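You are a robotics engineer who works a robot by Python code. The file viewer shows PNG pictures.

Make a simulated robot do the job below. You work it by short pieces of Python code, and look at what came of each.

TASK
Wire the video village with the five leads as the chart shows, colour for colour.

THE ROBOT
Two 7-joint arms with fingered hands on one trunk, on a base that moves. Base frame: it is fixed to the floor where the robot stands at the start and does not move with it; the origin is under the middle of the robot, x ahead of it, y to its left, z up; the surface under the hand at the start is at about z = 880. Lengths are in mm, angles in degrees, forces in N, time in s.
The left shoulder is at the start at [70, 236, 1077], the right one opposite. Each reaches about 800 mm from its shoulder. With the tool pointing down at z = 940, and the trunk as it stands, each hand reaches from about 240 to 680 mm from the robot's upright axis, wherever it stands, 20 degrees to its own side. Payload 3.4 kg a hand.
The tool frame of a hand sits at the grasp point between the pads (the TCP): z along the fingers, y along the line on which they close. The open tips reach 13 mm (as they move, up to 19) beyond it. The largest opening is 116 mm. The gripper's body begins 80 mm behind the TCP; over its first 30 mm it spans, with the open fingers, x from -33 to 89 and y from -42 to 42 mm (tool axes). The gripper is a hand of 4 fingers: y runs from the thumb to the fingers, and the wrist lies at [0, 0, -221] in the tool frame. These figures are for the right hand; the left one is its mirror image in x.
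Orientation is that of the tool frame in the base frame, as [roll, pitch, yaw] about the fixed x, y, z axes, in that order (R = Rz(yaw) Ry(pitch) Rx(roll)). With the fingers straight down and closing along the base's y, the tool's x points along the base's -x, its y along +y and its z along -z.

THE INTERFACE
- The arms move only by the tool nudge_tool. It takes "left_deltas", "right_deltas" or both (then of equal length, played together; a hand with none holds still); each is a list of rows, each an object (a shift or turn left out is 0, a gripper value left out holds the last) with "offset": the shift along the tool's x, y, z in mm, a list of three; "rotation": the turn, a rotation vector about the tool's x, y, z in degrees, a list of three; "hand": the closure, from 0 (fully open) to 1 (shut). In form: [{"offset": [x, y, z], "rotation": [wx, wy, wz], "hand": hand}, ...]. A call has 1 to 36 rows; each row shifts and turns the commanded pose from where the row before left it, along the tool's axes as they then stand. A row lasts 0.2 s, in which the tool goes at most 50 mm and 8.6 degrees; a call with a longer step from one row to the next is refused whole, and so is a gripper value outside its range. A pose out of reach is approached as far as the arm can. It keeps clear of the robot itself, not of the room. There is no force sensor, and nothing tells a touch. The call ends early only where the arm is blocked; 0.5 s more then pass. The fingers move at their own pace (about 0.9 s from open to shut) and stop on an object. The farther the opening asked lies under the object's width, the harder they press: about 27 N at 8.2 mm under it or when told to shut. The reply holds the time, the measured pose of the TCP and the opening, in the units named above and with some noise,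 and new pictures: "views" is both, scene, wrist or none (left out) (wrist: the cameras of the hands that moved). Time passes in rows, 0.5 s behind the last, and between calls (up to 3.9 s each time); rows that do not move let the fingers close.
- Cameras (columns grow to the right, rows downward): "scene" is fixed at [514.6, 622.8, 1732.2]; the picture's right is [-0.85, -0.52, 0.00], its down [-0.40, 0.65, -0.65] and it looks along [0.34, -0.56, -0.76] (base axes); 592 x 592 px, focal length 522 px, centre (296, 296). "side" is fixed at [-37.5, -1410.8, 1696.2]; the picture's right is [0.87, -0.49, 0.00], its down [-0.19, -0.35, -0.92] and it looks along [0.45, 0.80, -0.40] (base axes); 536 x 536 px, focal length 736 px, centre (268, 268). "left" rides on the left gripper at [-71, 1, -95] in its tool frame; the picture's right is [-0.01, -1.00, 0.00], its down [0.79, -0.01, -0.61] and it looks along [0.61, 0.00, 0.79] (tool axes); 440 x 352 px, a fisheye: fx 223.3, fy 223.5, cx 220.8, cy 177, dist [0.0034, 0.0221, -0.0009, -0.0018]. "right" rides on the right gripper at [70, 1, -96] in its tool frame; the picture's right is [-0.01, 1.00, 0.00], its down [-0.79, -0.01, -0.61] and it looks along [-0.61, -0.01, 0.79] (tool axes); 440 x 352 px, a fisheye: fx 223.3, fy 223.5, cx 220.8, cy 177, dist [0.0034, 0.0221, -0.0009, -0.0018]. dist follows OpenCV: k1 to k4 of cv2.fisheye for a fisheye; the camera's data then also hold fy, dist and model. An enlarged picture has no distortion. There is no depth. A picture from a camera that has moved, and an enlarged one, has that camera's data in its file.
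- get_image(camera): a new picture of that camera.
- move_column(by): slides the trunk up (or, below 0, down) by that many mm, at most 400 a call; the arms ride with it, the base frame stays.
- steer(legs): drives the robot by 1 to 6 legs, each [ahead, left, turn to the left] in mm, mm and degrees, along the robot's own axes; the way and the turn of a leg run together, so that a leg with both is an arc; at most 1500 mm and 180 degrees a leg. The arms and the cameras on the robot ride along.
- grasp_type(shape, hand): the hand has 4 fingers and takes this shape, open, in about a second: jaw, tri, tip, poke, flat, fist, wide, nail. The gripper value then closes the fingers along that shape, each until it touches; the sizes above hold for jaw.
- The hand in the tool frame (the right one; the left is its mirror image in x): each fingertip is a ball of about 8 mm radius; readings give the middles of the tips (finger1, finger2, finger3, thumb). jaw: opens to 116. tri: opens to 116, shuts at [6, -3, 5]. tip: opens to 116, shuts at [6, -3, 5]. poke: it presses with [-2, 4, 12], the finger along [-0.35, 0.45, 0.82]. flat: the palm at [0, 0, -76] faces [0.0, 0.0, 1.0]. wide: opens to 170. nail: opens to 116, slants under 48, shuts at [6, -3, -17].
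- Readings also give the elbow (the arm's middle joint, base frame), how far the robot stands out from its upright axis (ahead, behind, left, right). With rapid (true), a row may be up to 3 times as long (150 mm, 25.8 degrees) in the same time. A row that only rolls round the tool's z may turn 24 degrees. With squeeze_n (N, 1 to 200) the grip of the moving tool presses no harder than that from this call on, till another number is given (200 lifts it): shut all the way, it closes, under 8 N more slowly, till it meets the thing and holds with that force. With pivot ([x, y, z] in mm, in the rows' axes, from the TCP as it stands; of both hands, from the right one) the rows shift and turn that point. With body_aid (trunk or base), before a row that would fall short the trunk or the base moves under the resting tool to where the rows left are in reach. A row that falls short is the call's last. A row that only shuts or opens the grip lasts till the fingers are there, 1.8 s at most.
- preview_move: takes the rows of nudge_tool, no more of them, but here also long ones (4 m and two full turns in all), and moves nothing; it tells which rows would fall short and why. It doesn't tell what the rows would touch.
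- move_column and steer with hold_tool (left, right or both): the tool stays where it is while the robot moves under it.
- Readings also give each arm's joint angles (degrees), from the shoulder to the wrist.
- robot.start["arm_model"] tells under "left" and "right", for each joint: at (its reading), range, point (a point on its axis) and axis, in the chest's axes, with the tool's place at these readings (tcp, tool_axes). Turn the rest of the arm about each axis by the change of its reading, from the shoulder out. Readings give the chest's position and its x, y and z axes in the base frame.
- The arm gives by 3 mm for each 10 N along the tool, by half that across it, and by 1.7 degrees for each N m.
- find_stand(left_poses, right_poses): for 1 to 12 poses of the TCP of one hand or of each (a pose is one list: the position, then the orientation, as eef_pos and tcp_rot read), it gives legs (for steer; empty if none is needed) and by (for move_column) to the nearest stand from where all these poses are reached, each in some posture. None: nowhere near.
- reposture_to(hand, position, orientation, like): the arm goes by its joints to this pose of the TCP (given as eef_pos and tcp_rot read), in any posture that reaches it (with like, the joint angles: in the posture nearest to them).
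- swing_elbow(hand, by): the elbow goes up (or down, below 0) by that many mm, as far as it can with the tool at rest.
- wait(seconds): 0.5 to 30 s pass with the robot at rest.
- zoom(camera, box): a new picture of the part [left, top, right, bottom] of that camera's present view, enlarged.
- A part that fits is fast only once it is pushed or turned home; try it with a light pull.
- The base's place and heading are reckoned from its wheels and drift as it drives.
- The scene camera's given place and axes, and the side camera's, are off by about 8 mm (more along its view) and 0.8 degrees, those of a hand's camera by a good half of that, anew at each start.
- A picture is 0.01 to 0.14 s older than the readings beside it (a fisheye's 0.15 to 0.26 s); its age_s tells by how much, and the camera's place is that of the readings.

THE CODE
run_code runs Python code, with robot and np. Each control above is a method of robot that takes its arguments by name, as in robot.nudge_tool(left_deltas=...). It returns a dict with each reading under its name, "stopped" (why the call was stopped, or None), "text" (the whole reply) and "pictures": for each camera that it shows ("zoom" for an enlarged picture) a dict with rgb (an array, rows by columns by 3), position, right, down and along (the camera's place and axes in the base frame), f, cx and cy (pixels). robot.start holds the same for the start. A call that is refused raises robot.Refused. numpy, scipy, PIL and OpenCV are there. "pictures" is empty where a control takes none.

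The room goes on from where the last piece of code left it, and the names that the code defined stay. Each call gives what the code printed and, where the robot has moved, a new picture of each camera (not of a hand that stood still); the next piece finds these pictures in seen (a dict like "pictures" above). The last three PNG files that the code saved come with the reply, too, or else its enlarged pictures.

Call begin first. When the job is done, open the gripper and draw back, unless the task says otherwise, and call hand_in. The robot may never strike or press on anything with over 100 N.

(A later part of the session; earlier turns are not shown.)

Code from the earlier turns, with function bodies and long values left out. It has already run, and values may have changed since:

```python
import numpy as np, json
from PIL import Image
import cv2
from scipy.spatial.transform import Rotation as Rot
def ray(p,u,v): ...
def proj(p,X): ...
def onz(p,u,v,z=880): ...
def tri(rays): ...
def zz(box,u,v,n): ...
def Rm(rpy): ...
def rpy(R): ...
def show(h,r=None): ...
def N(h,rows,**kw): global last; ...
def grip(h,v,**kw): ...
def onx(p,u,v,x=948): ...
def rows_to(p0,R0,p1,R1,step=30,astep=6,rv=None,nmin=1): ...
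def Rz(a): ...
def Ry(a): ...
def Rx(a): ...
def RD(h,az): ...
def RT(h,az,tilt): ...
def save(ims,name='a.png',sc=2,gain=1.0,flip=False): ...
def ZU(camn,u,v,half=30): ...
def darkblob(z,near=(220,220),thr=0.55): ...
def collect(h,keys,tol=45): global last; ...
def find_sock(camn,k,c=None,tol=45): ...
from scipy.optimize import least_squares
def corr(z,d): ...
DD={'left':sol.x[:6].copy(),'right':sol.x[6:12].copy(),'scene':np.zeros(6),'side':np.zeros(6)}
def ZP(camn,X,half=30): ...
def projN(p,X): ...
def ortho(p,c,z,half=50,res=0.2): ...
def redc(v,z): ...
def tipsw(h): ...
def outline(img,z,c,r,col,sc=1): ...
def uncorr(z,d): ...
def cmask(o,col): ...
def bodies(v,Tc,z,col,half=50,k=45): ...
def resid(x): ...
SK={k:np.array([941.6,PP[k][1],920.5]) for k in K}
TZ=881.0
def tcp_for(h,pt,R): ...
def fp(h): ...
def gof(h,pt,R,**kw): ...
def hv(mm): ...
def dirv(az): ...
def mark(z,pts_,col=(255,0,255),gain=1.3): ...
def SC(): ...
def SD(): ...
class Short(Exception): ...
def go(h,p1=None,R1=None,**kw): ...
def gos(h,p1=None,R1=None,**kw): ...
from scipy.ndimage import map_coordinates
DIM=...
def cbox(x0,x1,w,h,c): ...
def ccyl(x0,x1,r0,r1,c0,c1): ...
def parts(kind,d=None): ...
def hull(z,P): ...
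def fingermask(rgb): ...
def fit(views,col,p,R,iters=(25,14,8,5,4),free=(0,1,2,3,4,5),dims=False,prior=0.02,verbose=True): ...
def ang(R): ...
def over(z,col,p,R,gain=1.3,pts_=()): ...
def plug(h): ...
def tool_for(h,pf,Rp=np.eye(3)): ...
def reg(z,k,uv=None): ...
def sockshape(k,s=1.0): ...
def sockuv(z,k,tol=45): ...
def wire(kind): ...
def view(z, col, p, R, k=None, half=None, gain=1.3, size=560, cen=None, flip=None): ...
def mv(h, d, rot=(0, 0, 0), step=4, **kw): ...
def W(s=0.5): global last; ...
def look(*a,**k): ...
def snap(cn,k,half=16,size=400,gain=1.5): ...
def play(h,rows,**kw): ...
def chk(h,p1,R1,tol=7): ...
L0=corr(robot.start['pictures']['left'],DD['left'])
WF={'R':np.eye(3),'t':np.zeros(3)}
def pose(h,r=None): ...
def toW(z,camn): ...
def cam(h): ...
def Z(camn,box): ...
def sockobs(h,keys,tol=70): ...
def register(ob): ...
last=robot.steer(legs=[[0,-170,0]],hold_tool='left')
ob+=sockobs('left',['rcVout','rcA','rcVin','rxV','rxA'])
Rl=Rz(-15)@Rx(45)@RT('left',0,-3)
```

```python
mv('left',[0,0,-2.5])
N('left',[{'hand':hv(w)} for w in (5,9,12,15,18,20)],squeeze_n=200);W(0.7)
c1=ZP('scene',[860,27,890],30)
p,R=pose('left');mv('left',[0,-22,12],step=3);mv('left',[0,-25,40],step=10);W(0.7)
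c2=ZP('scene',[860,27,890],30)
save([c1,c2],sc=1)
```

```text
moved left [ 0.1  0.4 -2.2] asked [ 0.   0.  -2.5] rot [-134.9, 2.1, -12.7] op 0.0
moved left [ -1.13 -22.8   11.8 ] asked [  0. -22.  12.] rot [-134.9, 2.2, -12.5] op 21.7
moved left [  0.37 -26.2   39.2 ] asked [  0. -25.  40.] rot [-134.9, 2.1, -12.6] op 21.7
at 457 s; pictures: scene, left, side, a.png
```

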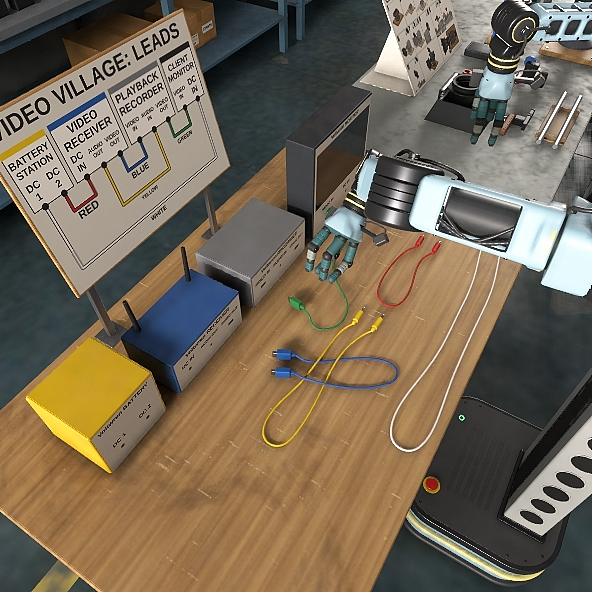

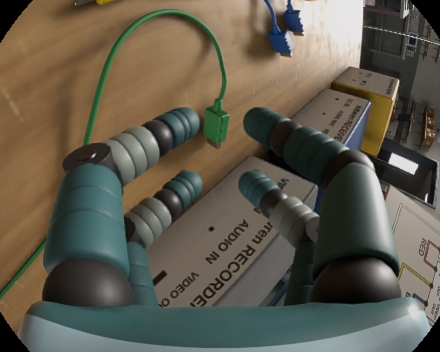

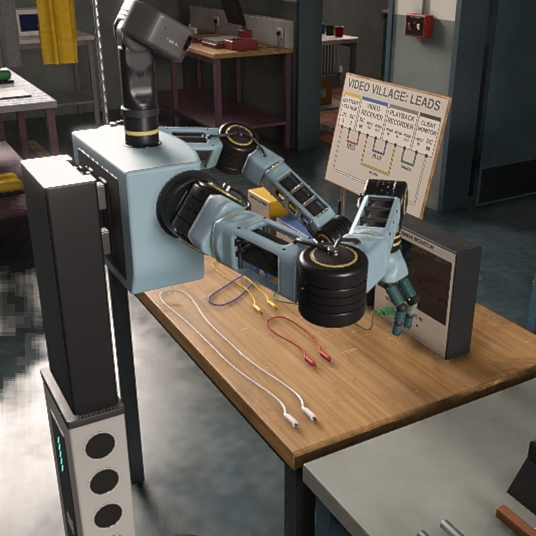

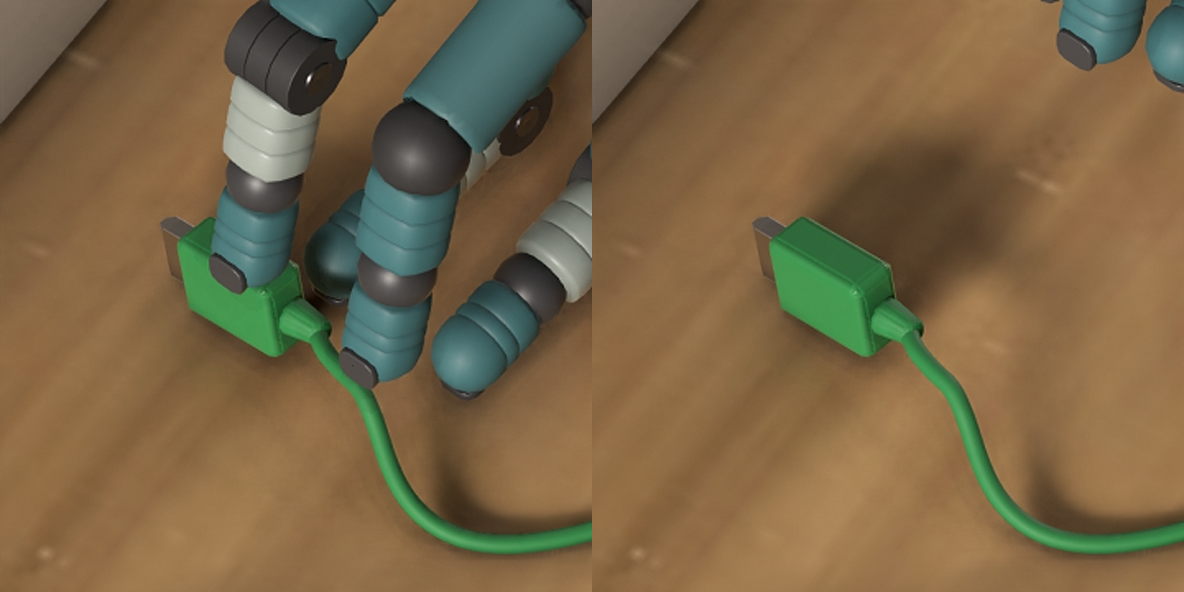

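```python
gof('left',[860,27,950],RD('left',-12),step=15);grip('left',hv(50));W(0.7)
def onedge(v,col,c,az):
    R=Rz(az)@Rx(90); p=np.r_[c[:2],TZ+10.5]+13*dirv(az)
    return fit(v,col,p,R,iters=(40,25,14,8,5,4),free=(0,2,4))
c0=onz(c2,(835-592),285,891);print(c0)
z=ZP('left',c0,40);pg,Rg=onedge([z],'green',c0,-12)
az=ang(Rg)[0];cen=pg-13*Rg[:,0];lat=dirv(az+90)
im0=view(z,'green',pg,Rg,half=30,cen=cen,size=440)
def topple(h,cen,az,sgn,op=50,push=15):
    # sgn=+1: the top goes to the plug's left
    lat=dirv(az+90)*sgn; q=np.r_[cen[:2],TZ+20.5]
    gof(h,q+[0,0,25]+lat*(op/2-5.5-6),RD(h,az),step=12); gof(h,q+lat*(op/2-5.5-6),RD(h,az),step=6)
    mv(h,lat*(6+push),step=2.5); W(0.7); mv(h,[0,0,40],step=10); W(0.7)
topple('left',cen,az,-1)
z=ZP('left',cen,40)
save([im0,view(z,None,pg,Rg,half=30,cen=cen,size=440)],sc=1)
```

```text
[870.56  30.99 891.  ]
green front [883.5   30.37 891.5 ] az -15.4 pitch(up) 0.0 roll 90.0 n [148] rms 0.24 
moved left [ -3.62 -17.9    0.1 ] asked [ -5.57 -20.25   0.  ] rot [-179.7, -0.1, -15.4] op 50.2
moved left [-2.   0.  39.3] asked [ 0.  0. 40.] rot [-179.7, -0.2, -15.4] op 50.2
at 468 s; pictures: scene, left, side, a.png
```

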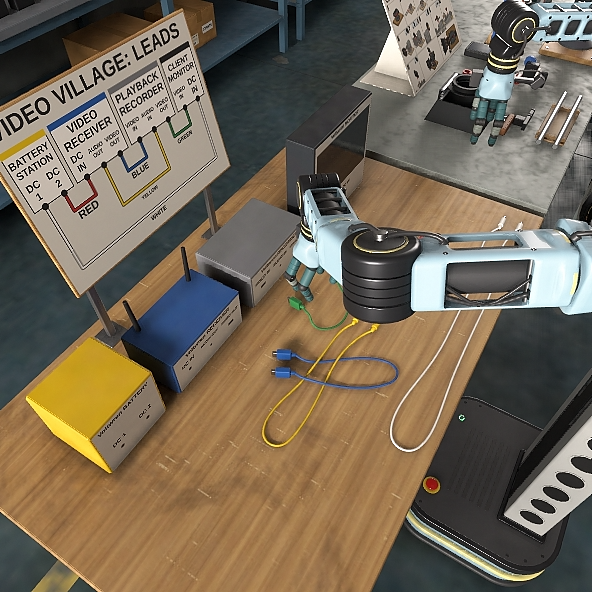

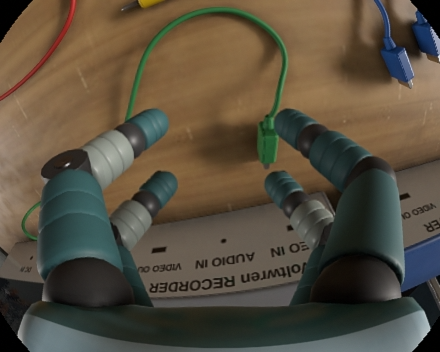

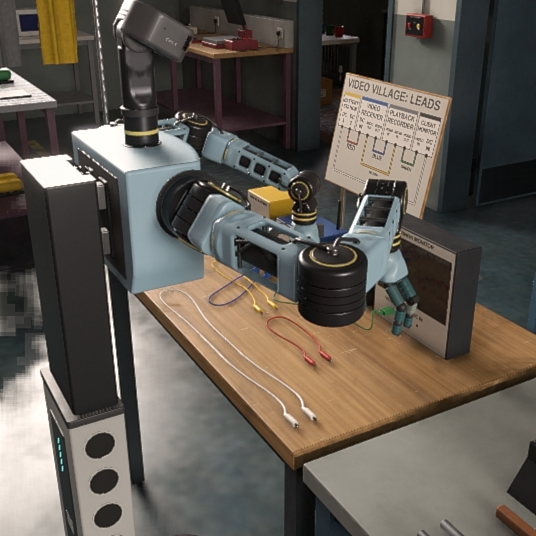

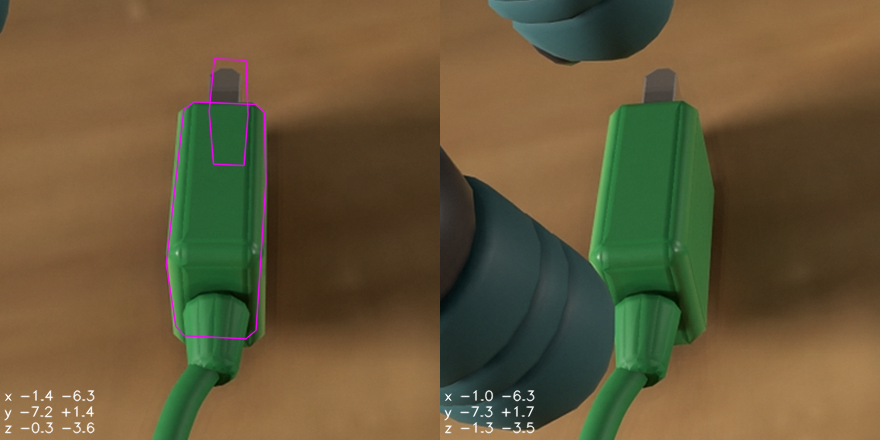

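```python
lat=-dirv(az+90); q=np.r_[cen[:2],TZ+20.5]
gof('left',q+[0,0,25]+lat*13.5,RD('left',az),step=12); gof('left',q+lat*13.5,RD('left',az),step=6);print(fp('left'))
ims=[]
for d in (18,8,8,10):
    mv('left',lat*d,step=2.5);W(0.7);ims.append(view(ZP('left',cen,50),None,pg,Rg,half=35,cen=cen+lat*10,size=380))
Image.fromarray(np.hstack(ims)).save('a.png')
```

```text
[867.92  21.83 902.  ]
moved left [ -5.42 -17.29  -0.1 ] asked [ -4.77 -17.36   0.  ] rot [179.9, 0.3, -15.5] op 50.2
moved left [-1.71 -8.2   0.3 ] asked [-2.12 -7.71  0.  ] rot [179.9, 0.3, -15.5] op 50.2
moved left [-2.01 -6.3   0.4 ] asked [-2.12 -7.71  0.  ] rot [179.9, 0.3, -15.5] op 50.2
moved left [ -1.91 -10.6   -0.8 ] asked [-2.65 -9.64  0.  ] rot [179.9, 0.3, -15.5] op 50.7
at 480 s; pictures: scene, left, side, a.png
```

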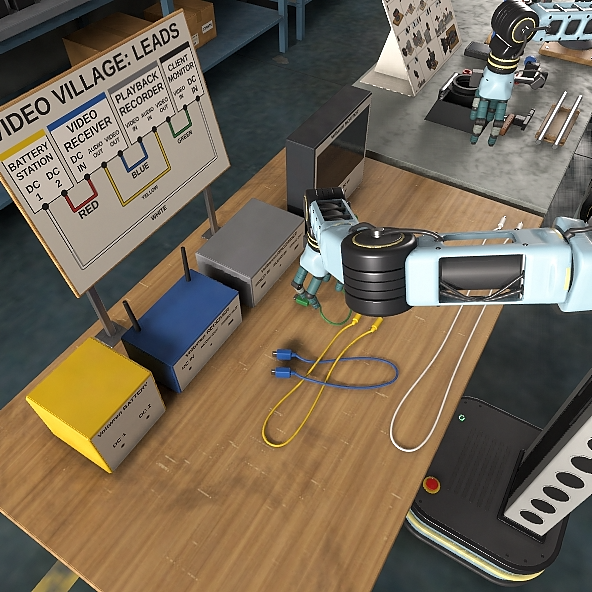

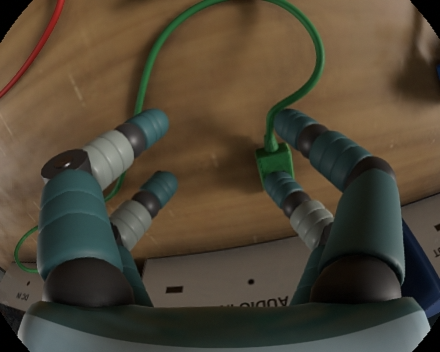

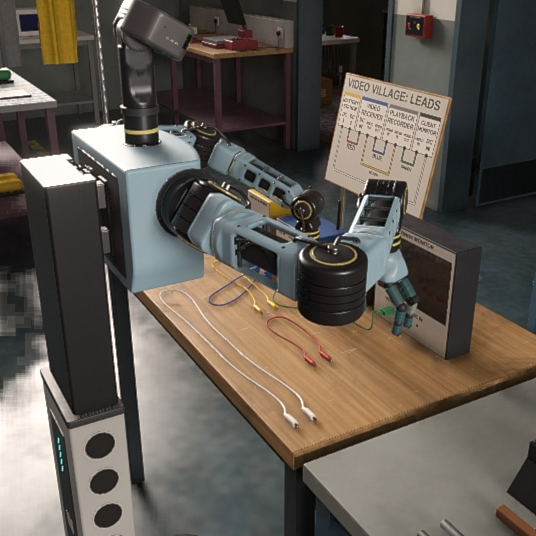

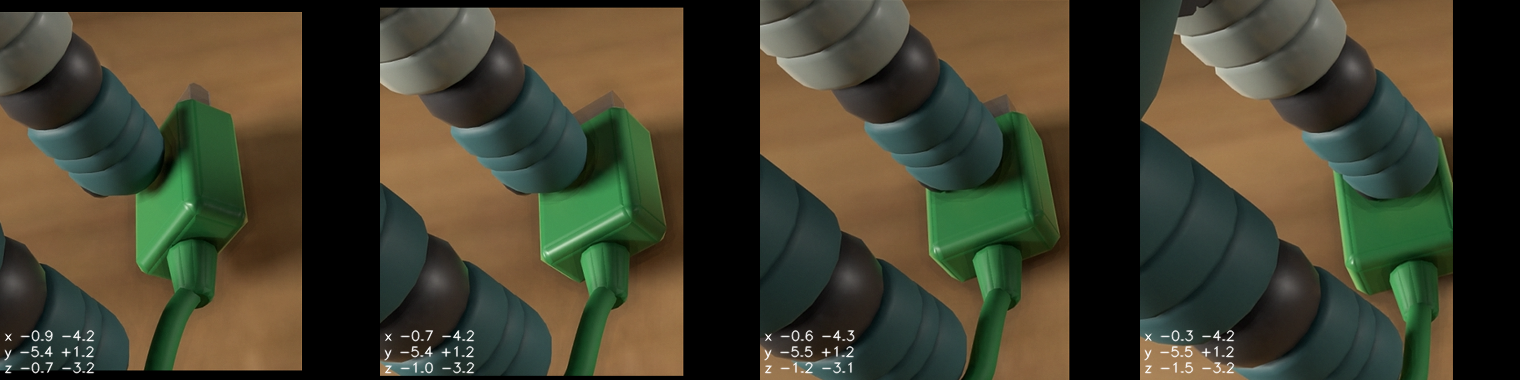

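```python
mv('left',[0,0,14],step=2);mv('left',[0,15,30],step=8);W(1)
c0=cen+lat*18
z=ZP('left',c0,45);zs=ZP('scene',c0,25)
save([z['rgb'][::-1,::-1],zs],sc=1,gain=1.3)
```

```text
moved left [-2.5  0.1 14.5] asked [ 0.  0. 14.] rot [179.9, 0.3, -15.5] op 50.7
moved left [ 0.92 15.7  29.8 ] asked [ 0. 15. 30.] rot [179.9, 0.2, -15.5] op 50.7
at 484 s; pictures: scene, left, side, a.png
```

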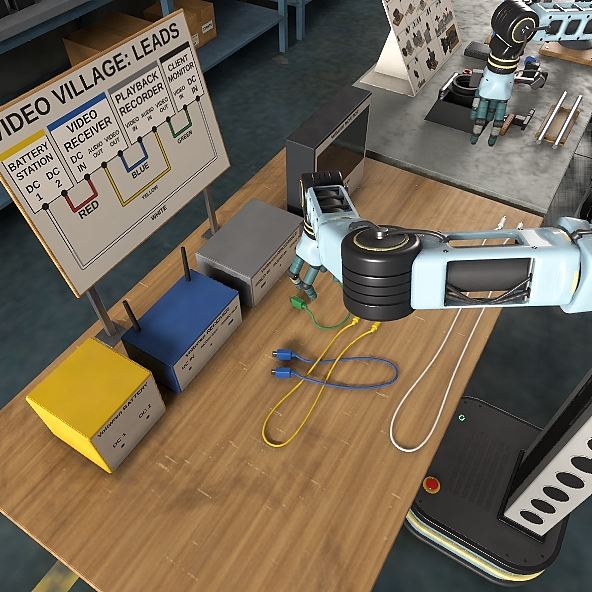

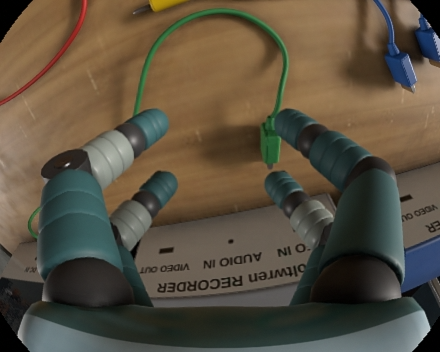

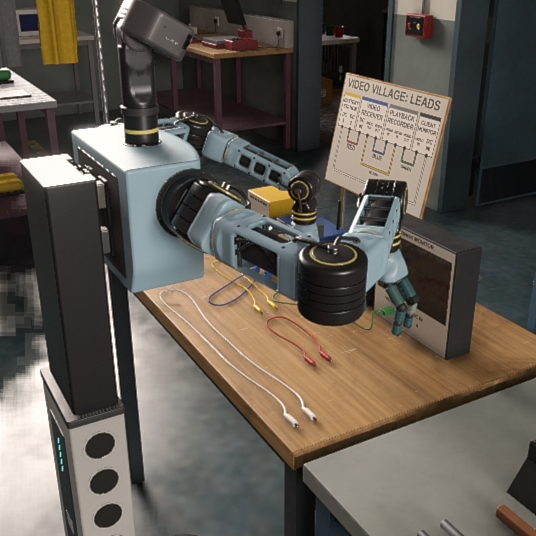

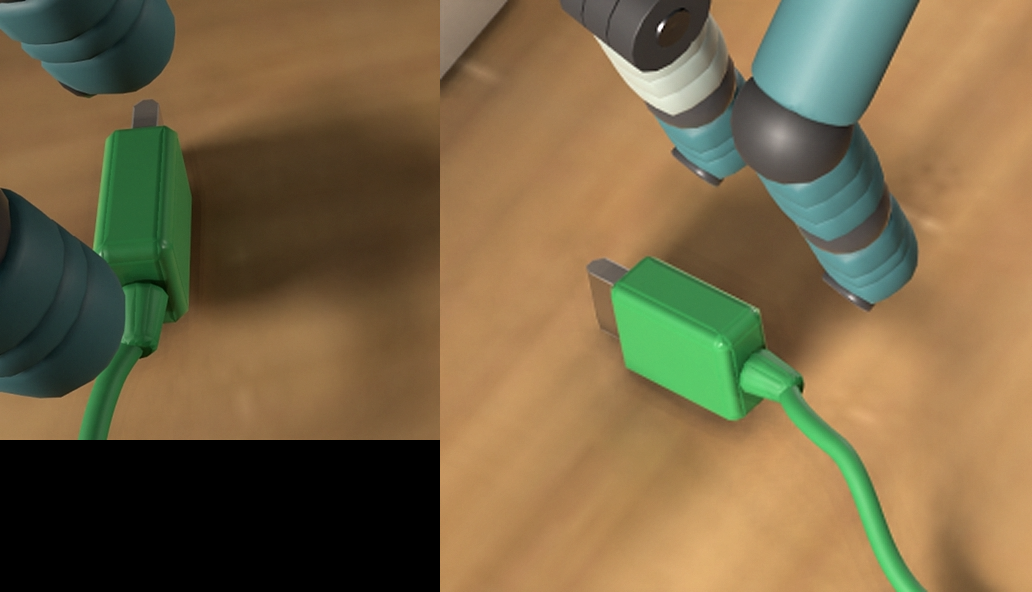

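```python
gof('left',[862,27,945],RD('left',-15),step=15);W(0.7)
z=ZP('left',cen,40);pg,Rg=onedge([z],'green',cen,-15)
az=ang(Rg)[0];cen=pg-13*Rg[:,0]
lat=dirv(az+90); q=np.r_[cen[:2],TZ+20.]
gof('left',q+[0,0,25]+lat*13.5,RD('left',az),step=12); gof('left',q+lat*13.5,RD('left',az),step=6);print(fp('left'))
ims=[]
for d in (20,10,8):
    mv('left',lat*d,step=2.5);W(0.7);ims.append(view(ZP('left',cen+lat*12,50),None,pg,Rg,half=30,cen=cen+lat*12,size=380))
mv('left',[0,0,14],step=2);mv('left',[0,-15,30],step=8);W(1)
ims.append(view(ZP('left',cen+lat*12,50),None,pg,Rg,half=30,cen=cen+lat*12,size=380))
Image.fromarray(np.hstack(ims)).save('a.png')
```

```text
green front [882.1   27.27 891.5 ] az -9.5 pitch(up) -0.0 roll 90.0 n [108] rms 0.31 
[872.71  43.36 903.13]
moved left [ 2.52 18.6  -1.3 ] asked [ 3.32 19.72  0.  ] rot [180.0, -0.2, -9.4] op 50.7
moved left [ 1.12 11.9   1.7 ] asked [1.66 9.86 0.  ] rot [180.0, -0.2, -9.4] op 50.7
moved left [ 0.71  7.7  -1.1 ] asked [1.33 7.89 0.  ] rot [180.0, -0.2, -9.4] op 50.7
moved left [ 1.1 -0.4 13.7] asked [ 0.  0. 14.] rot [180.0, -0.2, -9.4] op 50.7
moved left [ -0.92 -14.2   29.9 ] asked [  0. -15.  30.] rot [-179.9, -0.2, -9.4] op 50.7
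at 500 s; pictures: scene, left, side, a.png
```

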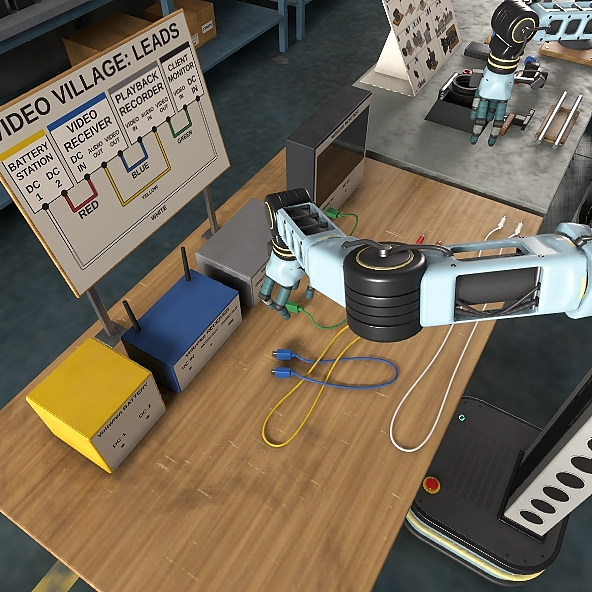

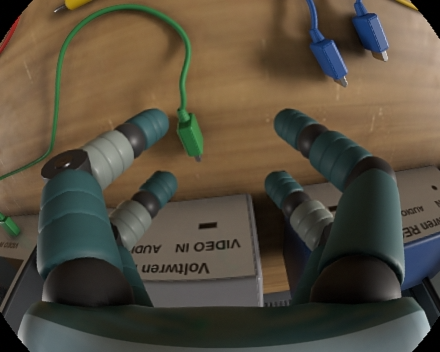

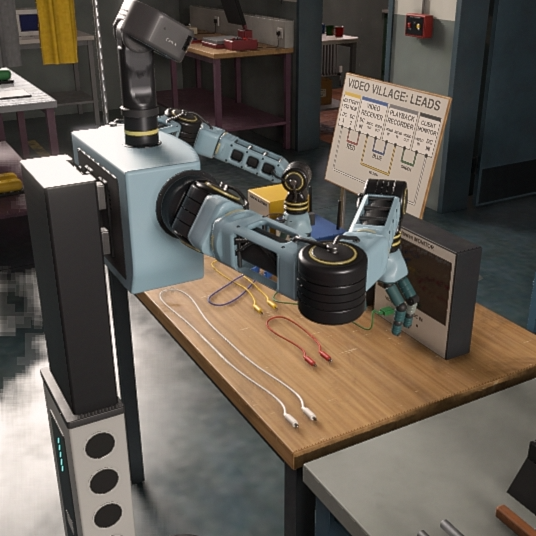

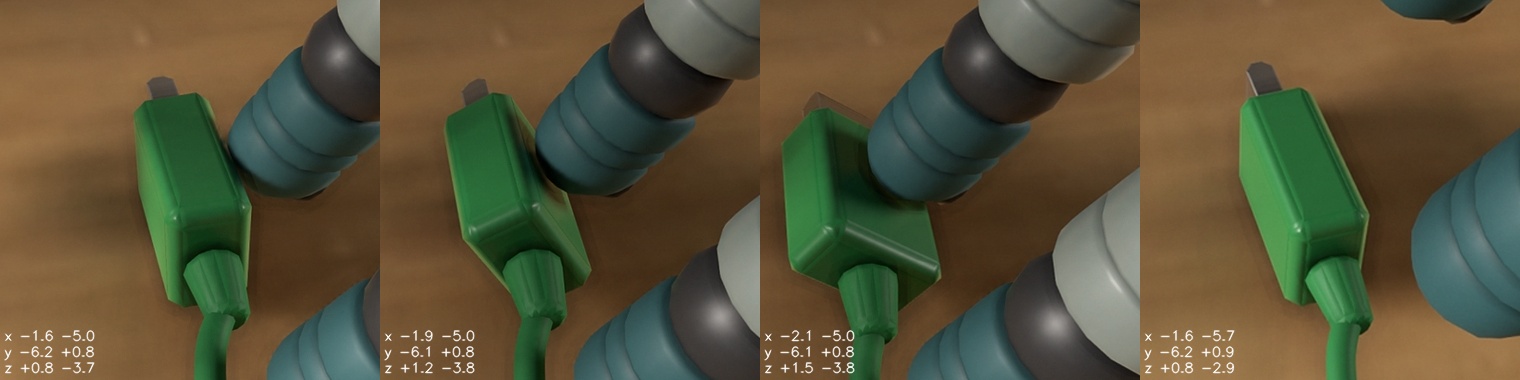

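```python
c0=cen+lat*10
gof('left',np.r_[c0[:2],940]-5*dirv(0),RD('left',0),step=15);grip('left',hv(26));W(0.7)
z=ZP('left',c0,40);pg,Rg=onedge([z],'green',c0,3);az=ang(Rg)[0]
im0=view(z,'green',pg,Rg,half=30,cen=pg-13*Rg[:,0],size=440)
Image.fromarray(im0).save('a.png');show('left')
```

```text
green front [883.5   46.45 891.5 ] az 3.6 pitch(up) -0.0 roll 90.0 n [144] rms 0.40 
left [846.9, 40.0, 945.5] [180.0, -0.1, 0.2] op 25.9 J [87.4, 41.2, -109.2, 87.3, -91.2, 68.8, 136.8] elb [627.5, 225.1, 1278.6] stop None
at 503 s; pictures: scene, left, side, a.png
```

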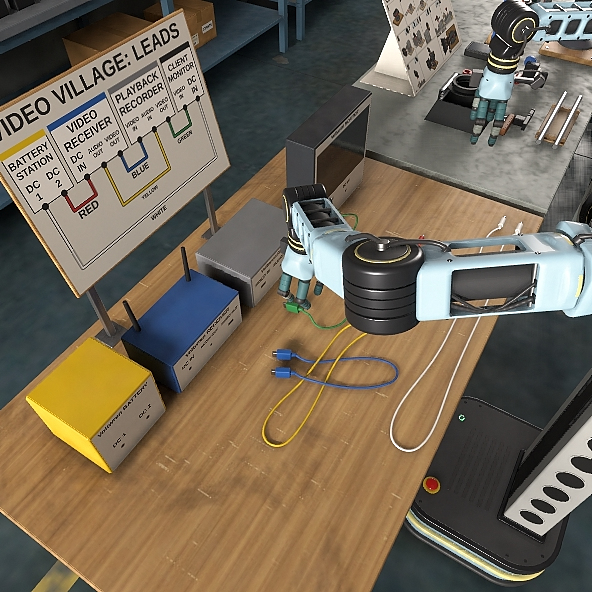

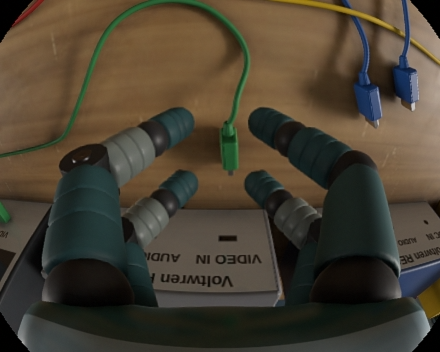

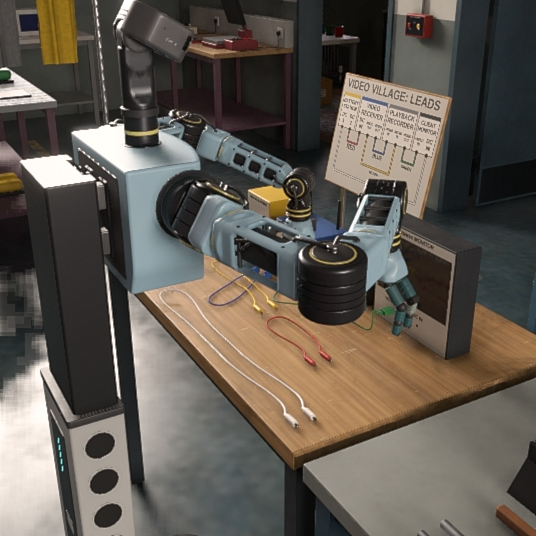

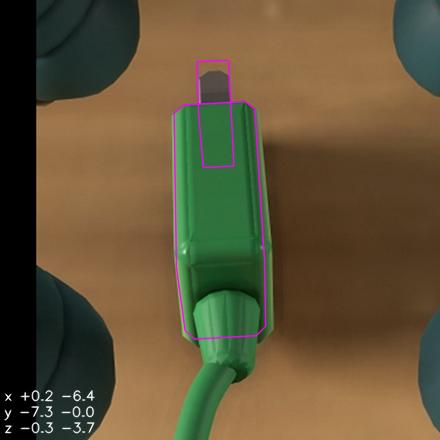

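```python
DIM['video'].update(H=11.8)
g=pg-15*Rg[:,0]
gof('left',g+[0,0,20],RD('left',az),step=10);gof('left',g,RD('left',az),step=6)
N('left',[{'hand':hv(w)} for w in (20,15,10,6,4)]);W(0.5);print(last['left_opening'],last['left_fingertips'])
mv('left',[0,0,40],step=8)
gos('left',[820,-40,1215],RT('left',0,25),n=20);show('left')
go('right',[720,-420,1120],RT('right',60,10));go('right',[770,-220,1100],RT('right',90,55));show('right');grip('right',hv(40));W(1)
save([cam('right'),ZP('side',[800,-60,1100],60),ZP('scene',[800,-60,1100],90)],sc=1.1)
```

```text
12.4 [[-19.0, 2.4, 0.1], [19.2, 10.1, 2.4], [19.7, -10.7, 3.6], [-18.4, -6.9, 0.9]]
moved left [-0.5  0.6 41.4] asked [ 0.  0. 40.] rot [-179.7, -0.1, 3.6] op 12.4
left [819.0, -40.4, 1216.0] [179.9, -25.1, 0.6] op 12.4 J [115.3, 44.7, -95.0, 116.1, -92.2, 85.5, 162.0] elb [599.9, 239.4, 1388.5] stop None
right [770.6, -218.2, 1101.6] [-179.9, 55.2, -90.0] op 79.8 J [45.6, 52.2, -49.5, 113.0, -74.7, 60.8, 42.6] elb [550.4, -608.8, 1176.2] stop None
at 521 s; pictures: scene, right, left, side, a.png
```

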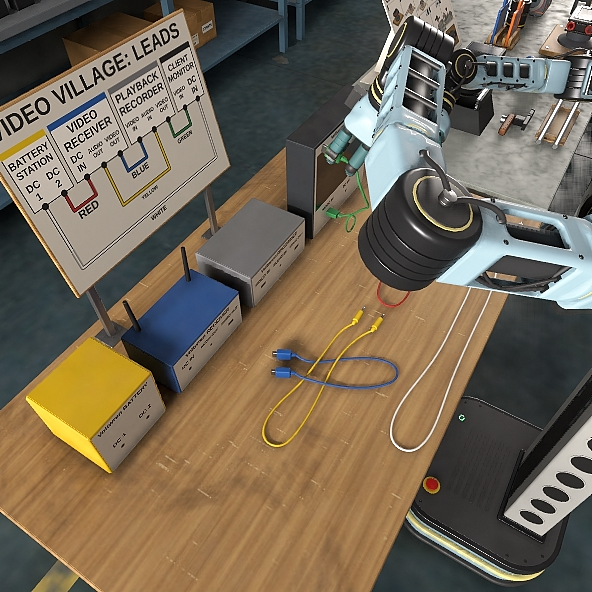

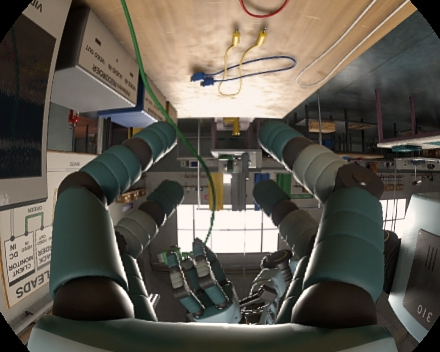

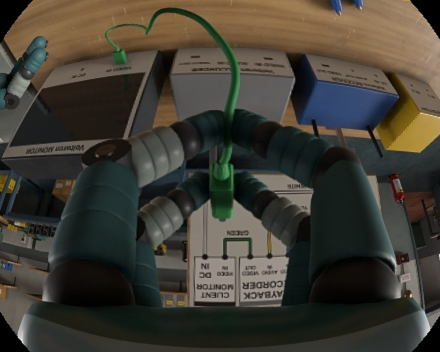

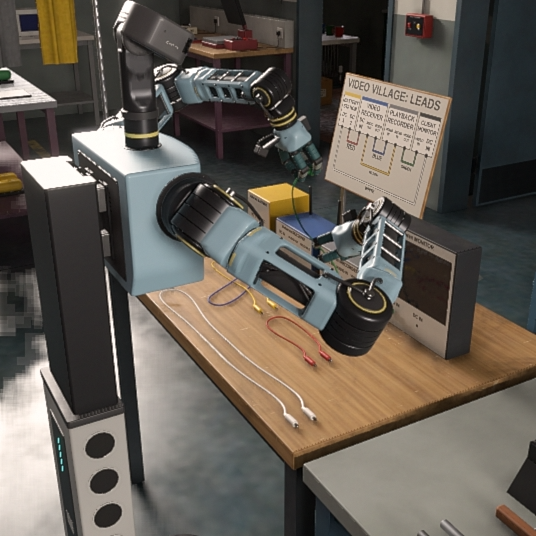

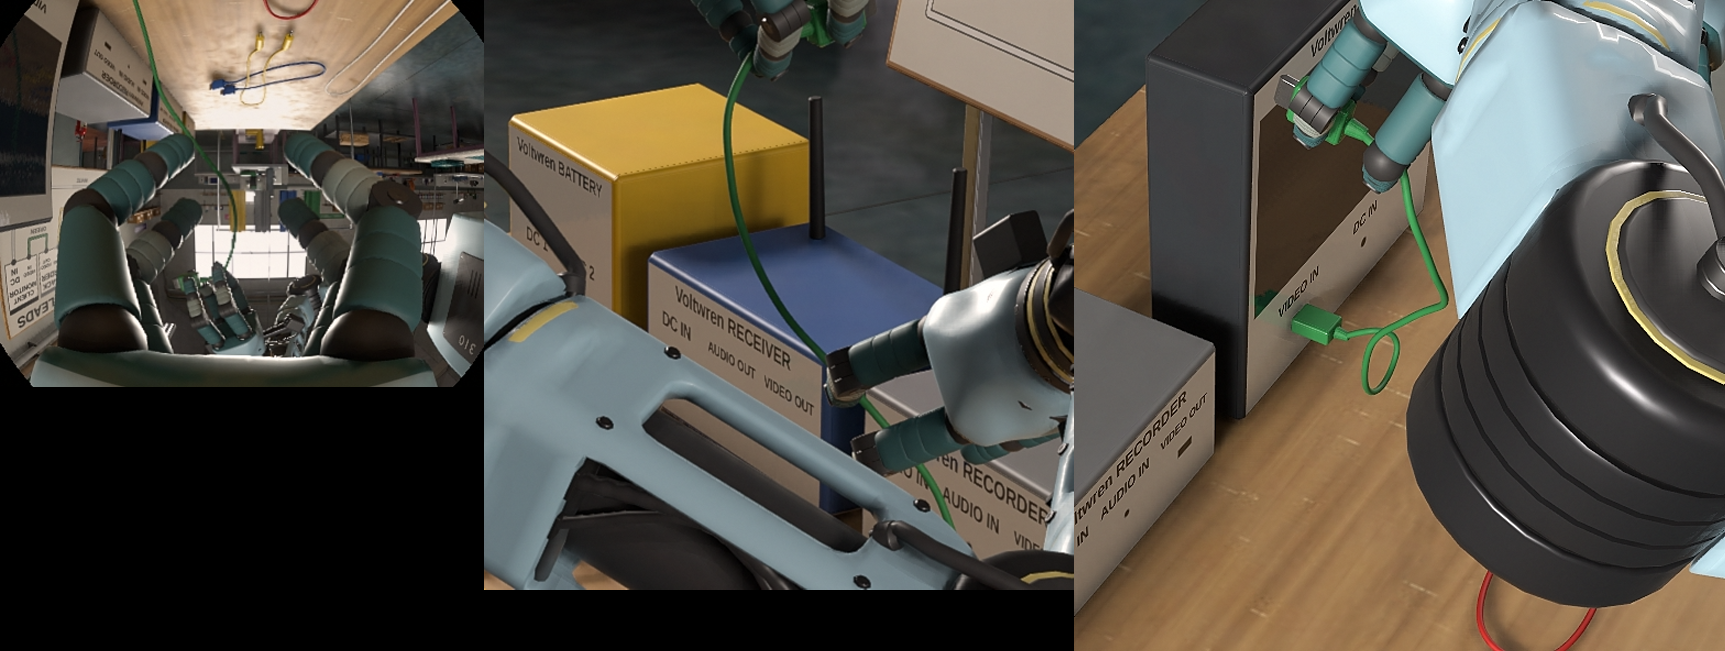

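```python
def cordpts(za,zb,col,rng=(80,420),step=12):
    ma=cmask(za['rgb'],col).astype(np.uint8); mb=cmask(zb['rgb'],col).astype(np.uint8)
    ma=cv2.morphologyEx(ma,cv2.MORPH_OPEN,np.ones((3,3),np.uint8)); mb=cv2.morphologyEx(mb,cv2.MORPH_OPEN,np.ones((3,3),np.uint8))
    db=cv2.distanceTransform(mb,cv2.DIST_L2,3); out=[]
    for v in range(4,ma.shape[0]-4,step):
        xs=np.nonzero(ma[v])[0]
        if len(xs)<3: continue
        runs=np.split(xs,np.nonzero(np.diff(xs)>2)[0]+1); r=max(runs,key=len)
        if len(r)>40: continue
        o,d=ray(za,r.mean()+.5,v+.5); t=np.arange(*rng,0.5); X=o+t[:,None]*d; u,w=projN(zb,X)
        val=map_coordinates(db,[w-.5,u-.5],order=1)
        if val.max()>1.5: out.append(X[val>0.7*val.max()].mean(0))
    return np.array(out)
za=ZP('right',[780,-50,1120],70);zb=ZP('side',[800,-60,1120],45)
C=cordpts(za,zb,'green');print(np.round(C).tolist());print(fp('left'))
save([mark(za,C),mark(zb,C)],sc=1)
```

```text
[[817.0, -126.0, 1054.0], [811.0, -134.0, 1059.0], [808.0, -134.0, 1063.0], [808.0, -124.0, 1065.0], [805.0, -128.0, 1069.0], [801.0, -134.0, 1074.0], [789.0, -113.0, 1092.0], [762.0, -201.0, 1099.0], [779.0, -67.0, 1130.0], [779.0, -63.0, 1136.0], [779.0, -59.0, 1142.0], [779.0, -54.0, 1148.0], [780.0, -51.0, 1154.0], [780.0, -48.0, 1159.0], [782.0, -45.0, 1166.0], [782.0, -42.0, 1172.0], [784.0, -39.0, 1178.0], [786.0, -37.0, 1184.0], [788.0, -36.0, 1190.0], [790.0, -37.0, 1196.0], [792.0, -38.0, 1201.0], [793.0, -39.0, 1206.0], [833.0, -34.0, 1214.0]]
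[ 838.16  -41.17 1219.88]
at 521 s; pictures: a.png
```

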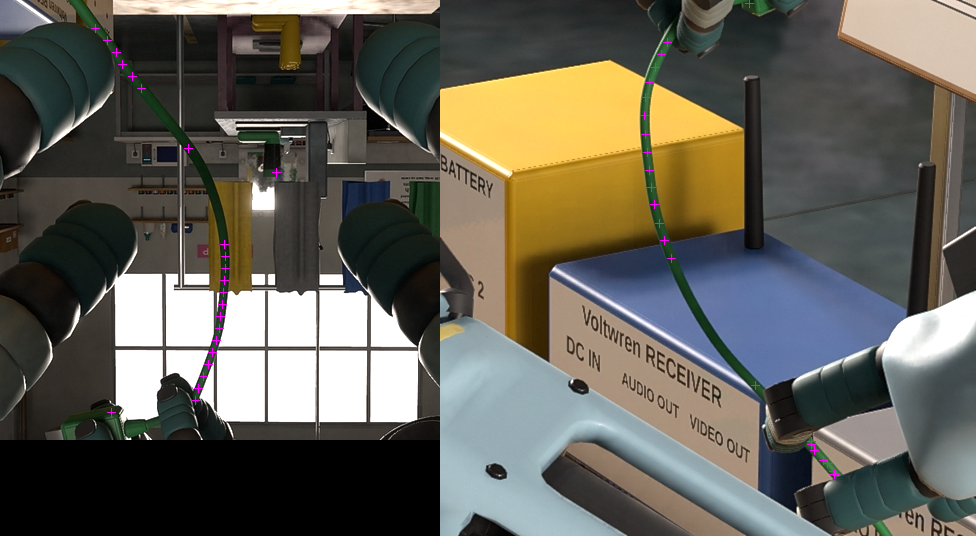

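```python
Pc=np.array([779.5,-70,1127.]);Rr=RT('right',90,55)
grip('right',hv(30))
gof('right',Pc-40*Rr[:,2],Rr,step=20);W(0.5)
za=ZP('right',Pc,60);zb=ZP('side',Pc,30)
C=cordpts(za,zb,'green',rng=(60,220));print(np.round(C).tolist())
gof('right',Pc+1.5*Rr[:,2],Rr,step=8);W(0.7)
za=ZP('right',Pc,60);zb=ZP('side',Pc,30)
save([mark(za,[fp('right')]),mark(zb,[fp('right')])],sc=1)
```

```text
[[792.0, -102.0, 1091.0], [791.0, -100.0, 1093.0], [790.0, -99.0, 1094.0], [788.0, -97.0, 1096.0], [788.0, -96.0, 1098.0], [787.0, -94.0, 1099.0], [786.0, -95.0, 1102.0], [780.0, -73.0, 1121.0], [780.0, -72.0, 1123.0], [779.0, -70.0, 1128.0], [780.0, -50.0, 1153.0], [781.0, -48.0, 1156.0], [781.0, -47.0, 1159.0], [781.0, -45.0, 1163.0], [782.0, -44.0, 1166.0]]
at 527 s; pictures: scene, right, side, a.png
```

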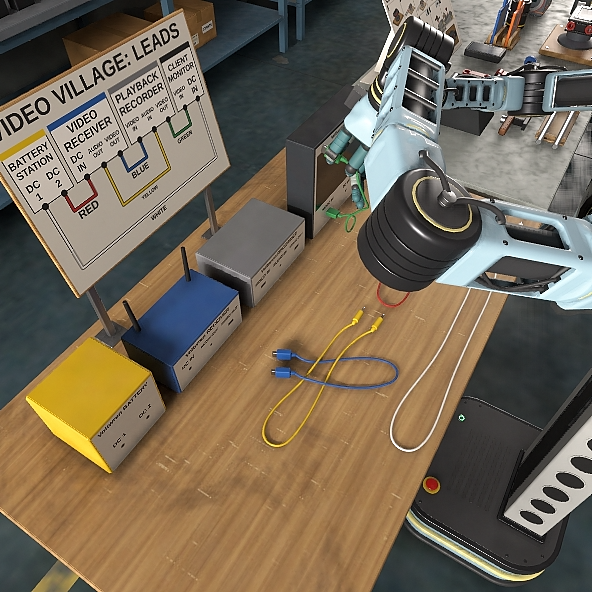

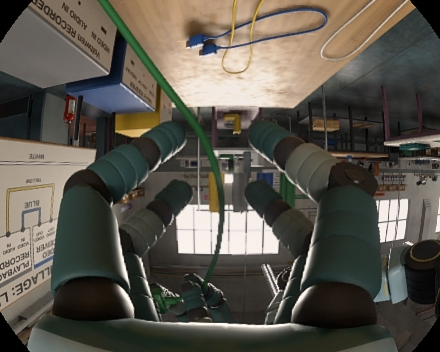

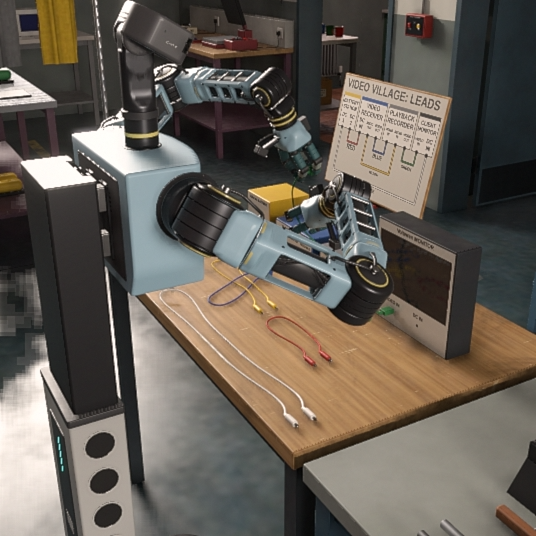

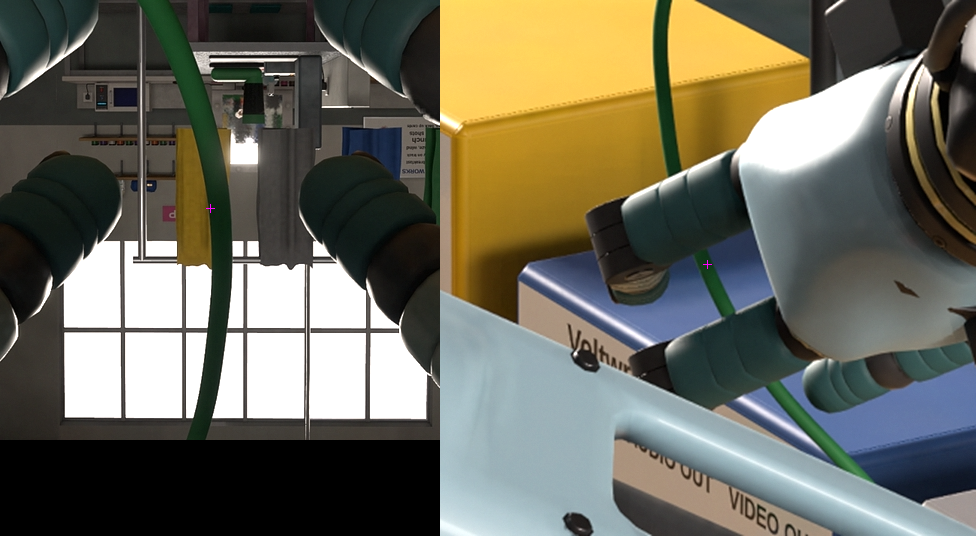

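```python
N('right',[{'hand':hv(w)} for w in (22,15,8,0)],squeeze_n=15);W(1.0);print(last['right_opening'],last['right_fingertips'])
c1=ZP('right',fp('right'),60)
gos('left',tcp_for('left',[828,12,1140],RT('left',0,5)),RT('left',0,5),n=12);show('left')
gos('right',tcp_for('right',Pc,RT('right',90,35)),RT('right',90,35),n=8)
gos('left',tcp_for('left',[822,15,1085],RT('left',0,0)),RT('left',0,0),n=10);show('left');W(0.7)
c2=ZP('right',fp('right'),90)
save([c1,c2,ZP('side',Pc,40)],sc=1)
```

```text
9.5 [[18.6, 5.8, 2.3], [-18.7, 6.5, 2.8], [-19.5, -5.0, 2.7], [19.7, -9.9, 3.4]]
left [810.4, 12.9, 1145.6] [-179.8, -4.9, -0.1] op 12.4 J [107.4, 48.1, -97.6, 106.1, -81.8, 89.5, 147.4] elb [601.5, 252.9, 1348.4] stop None
left [802.9, 16.8, 1087.0] [180.0, -0.6, 0.0] op 12.4 J [101.3, 48.2, -100.3, 105.6, -83.7, 85.9, 146.6] elb [607.5, 249.8, 1328.4] stop None
at 540 s; pictures: scene, right, left, side, a.png
```

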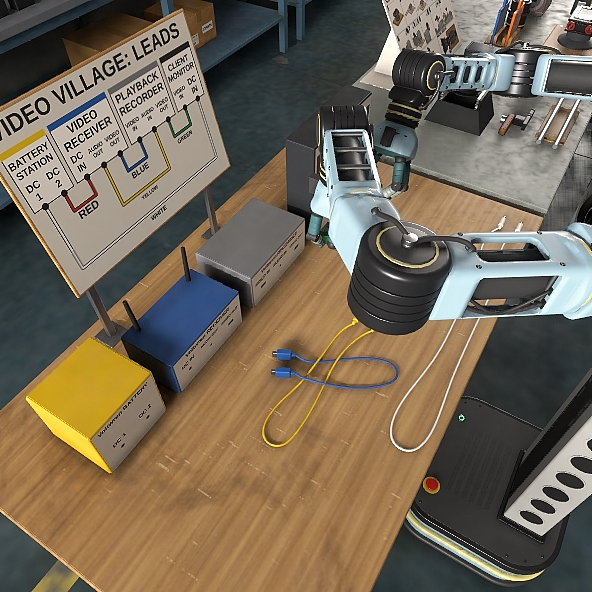

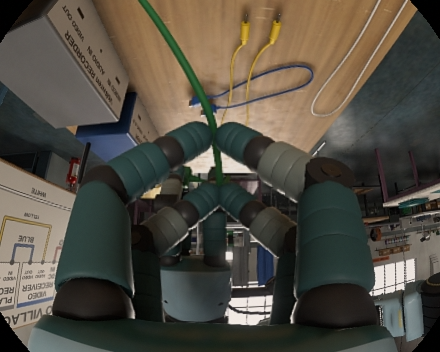

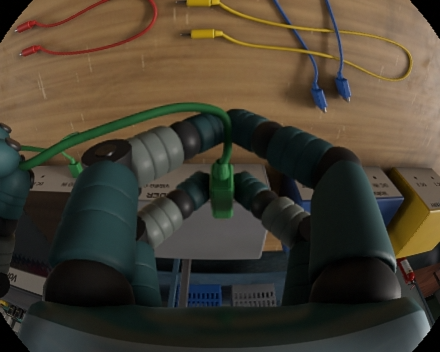

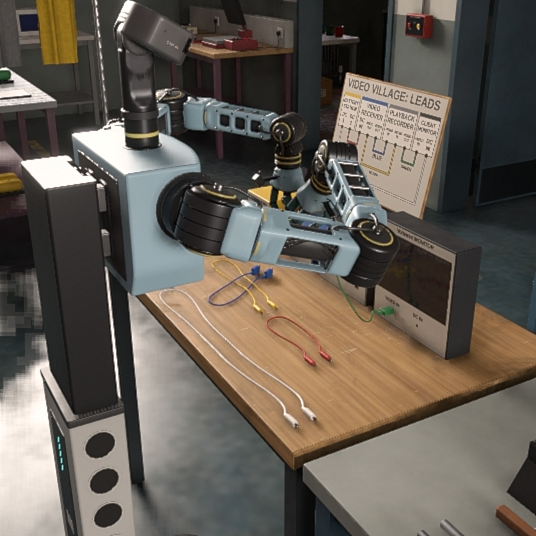

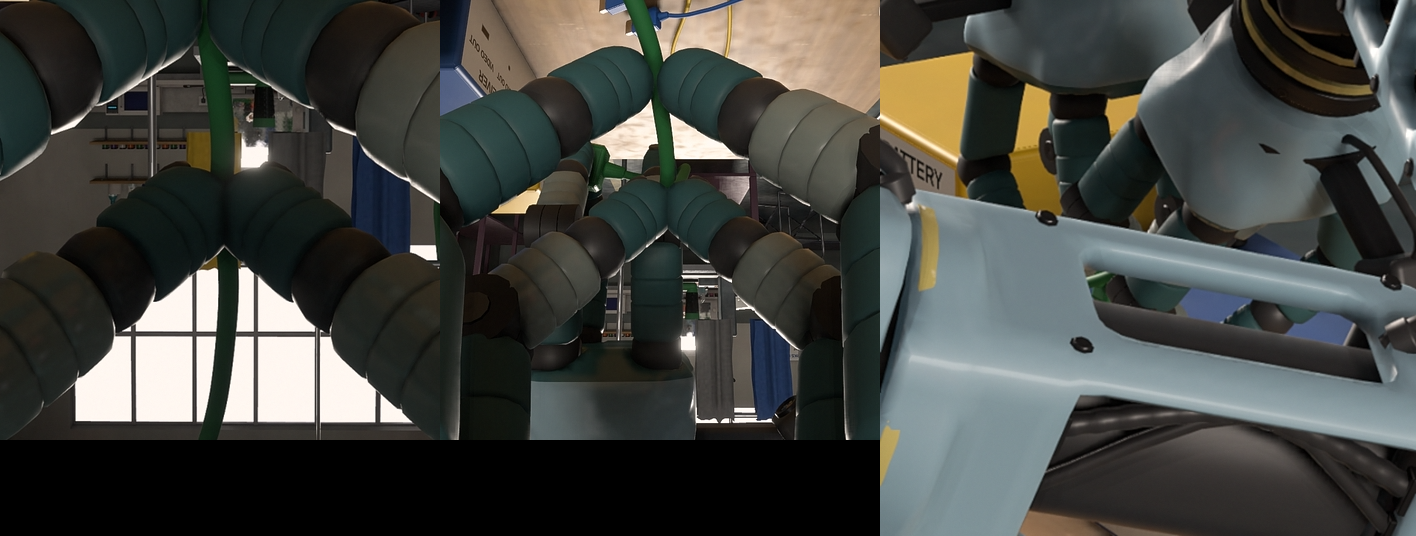

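```python
N('left',[{'hand':hv(w)} for w in (14,22,32,44)]);W(1)
c1=cam('left')
mv('left',[0,25,25],step=6);mv('left',[0,80,30],step=15)
gos('right',tcp_for('right',Pc,RT('right',90,0)),RT('right',90,0),n=12);W(3)
save([c1,cam('left'),cam('right')],sc=1.3)
```

```text
moved left [ 1.03 24.7  24.9 ] asked [ 0. 25. 25.] rot [180.0, -0.6, 0.0] op 42.2
moved left [-0.19 79.2  30.9 ] asked [ 0. 80. 30.] rot [179.9, -0.6, -0.1] op 42.2
at 556 s; pictures: scene, right, left, side, a.png
```

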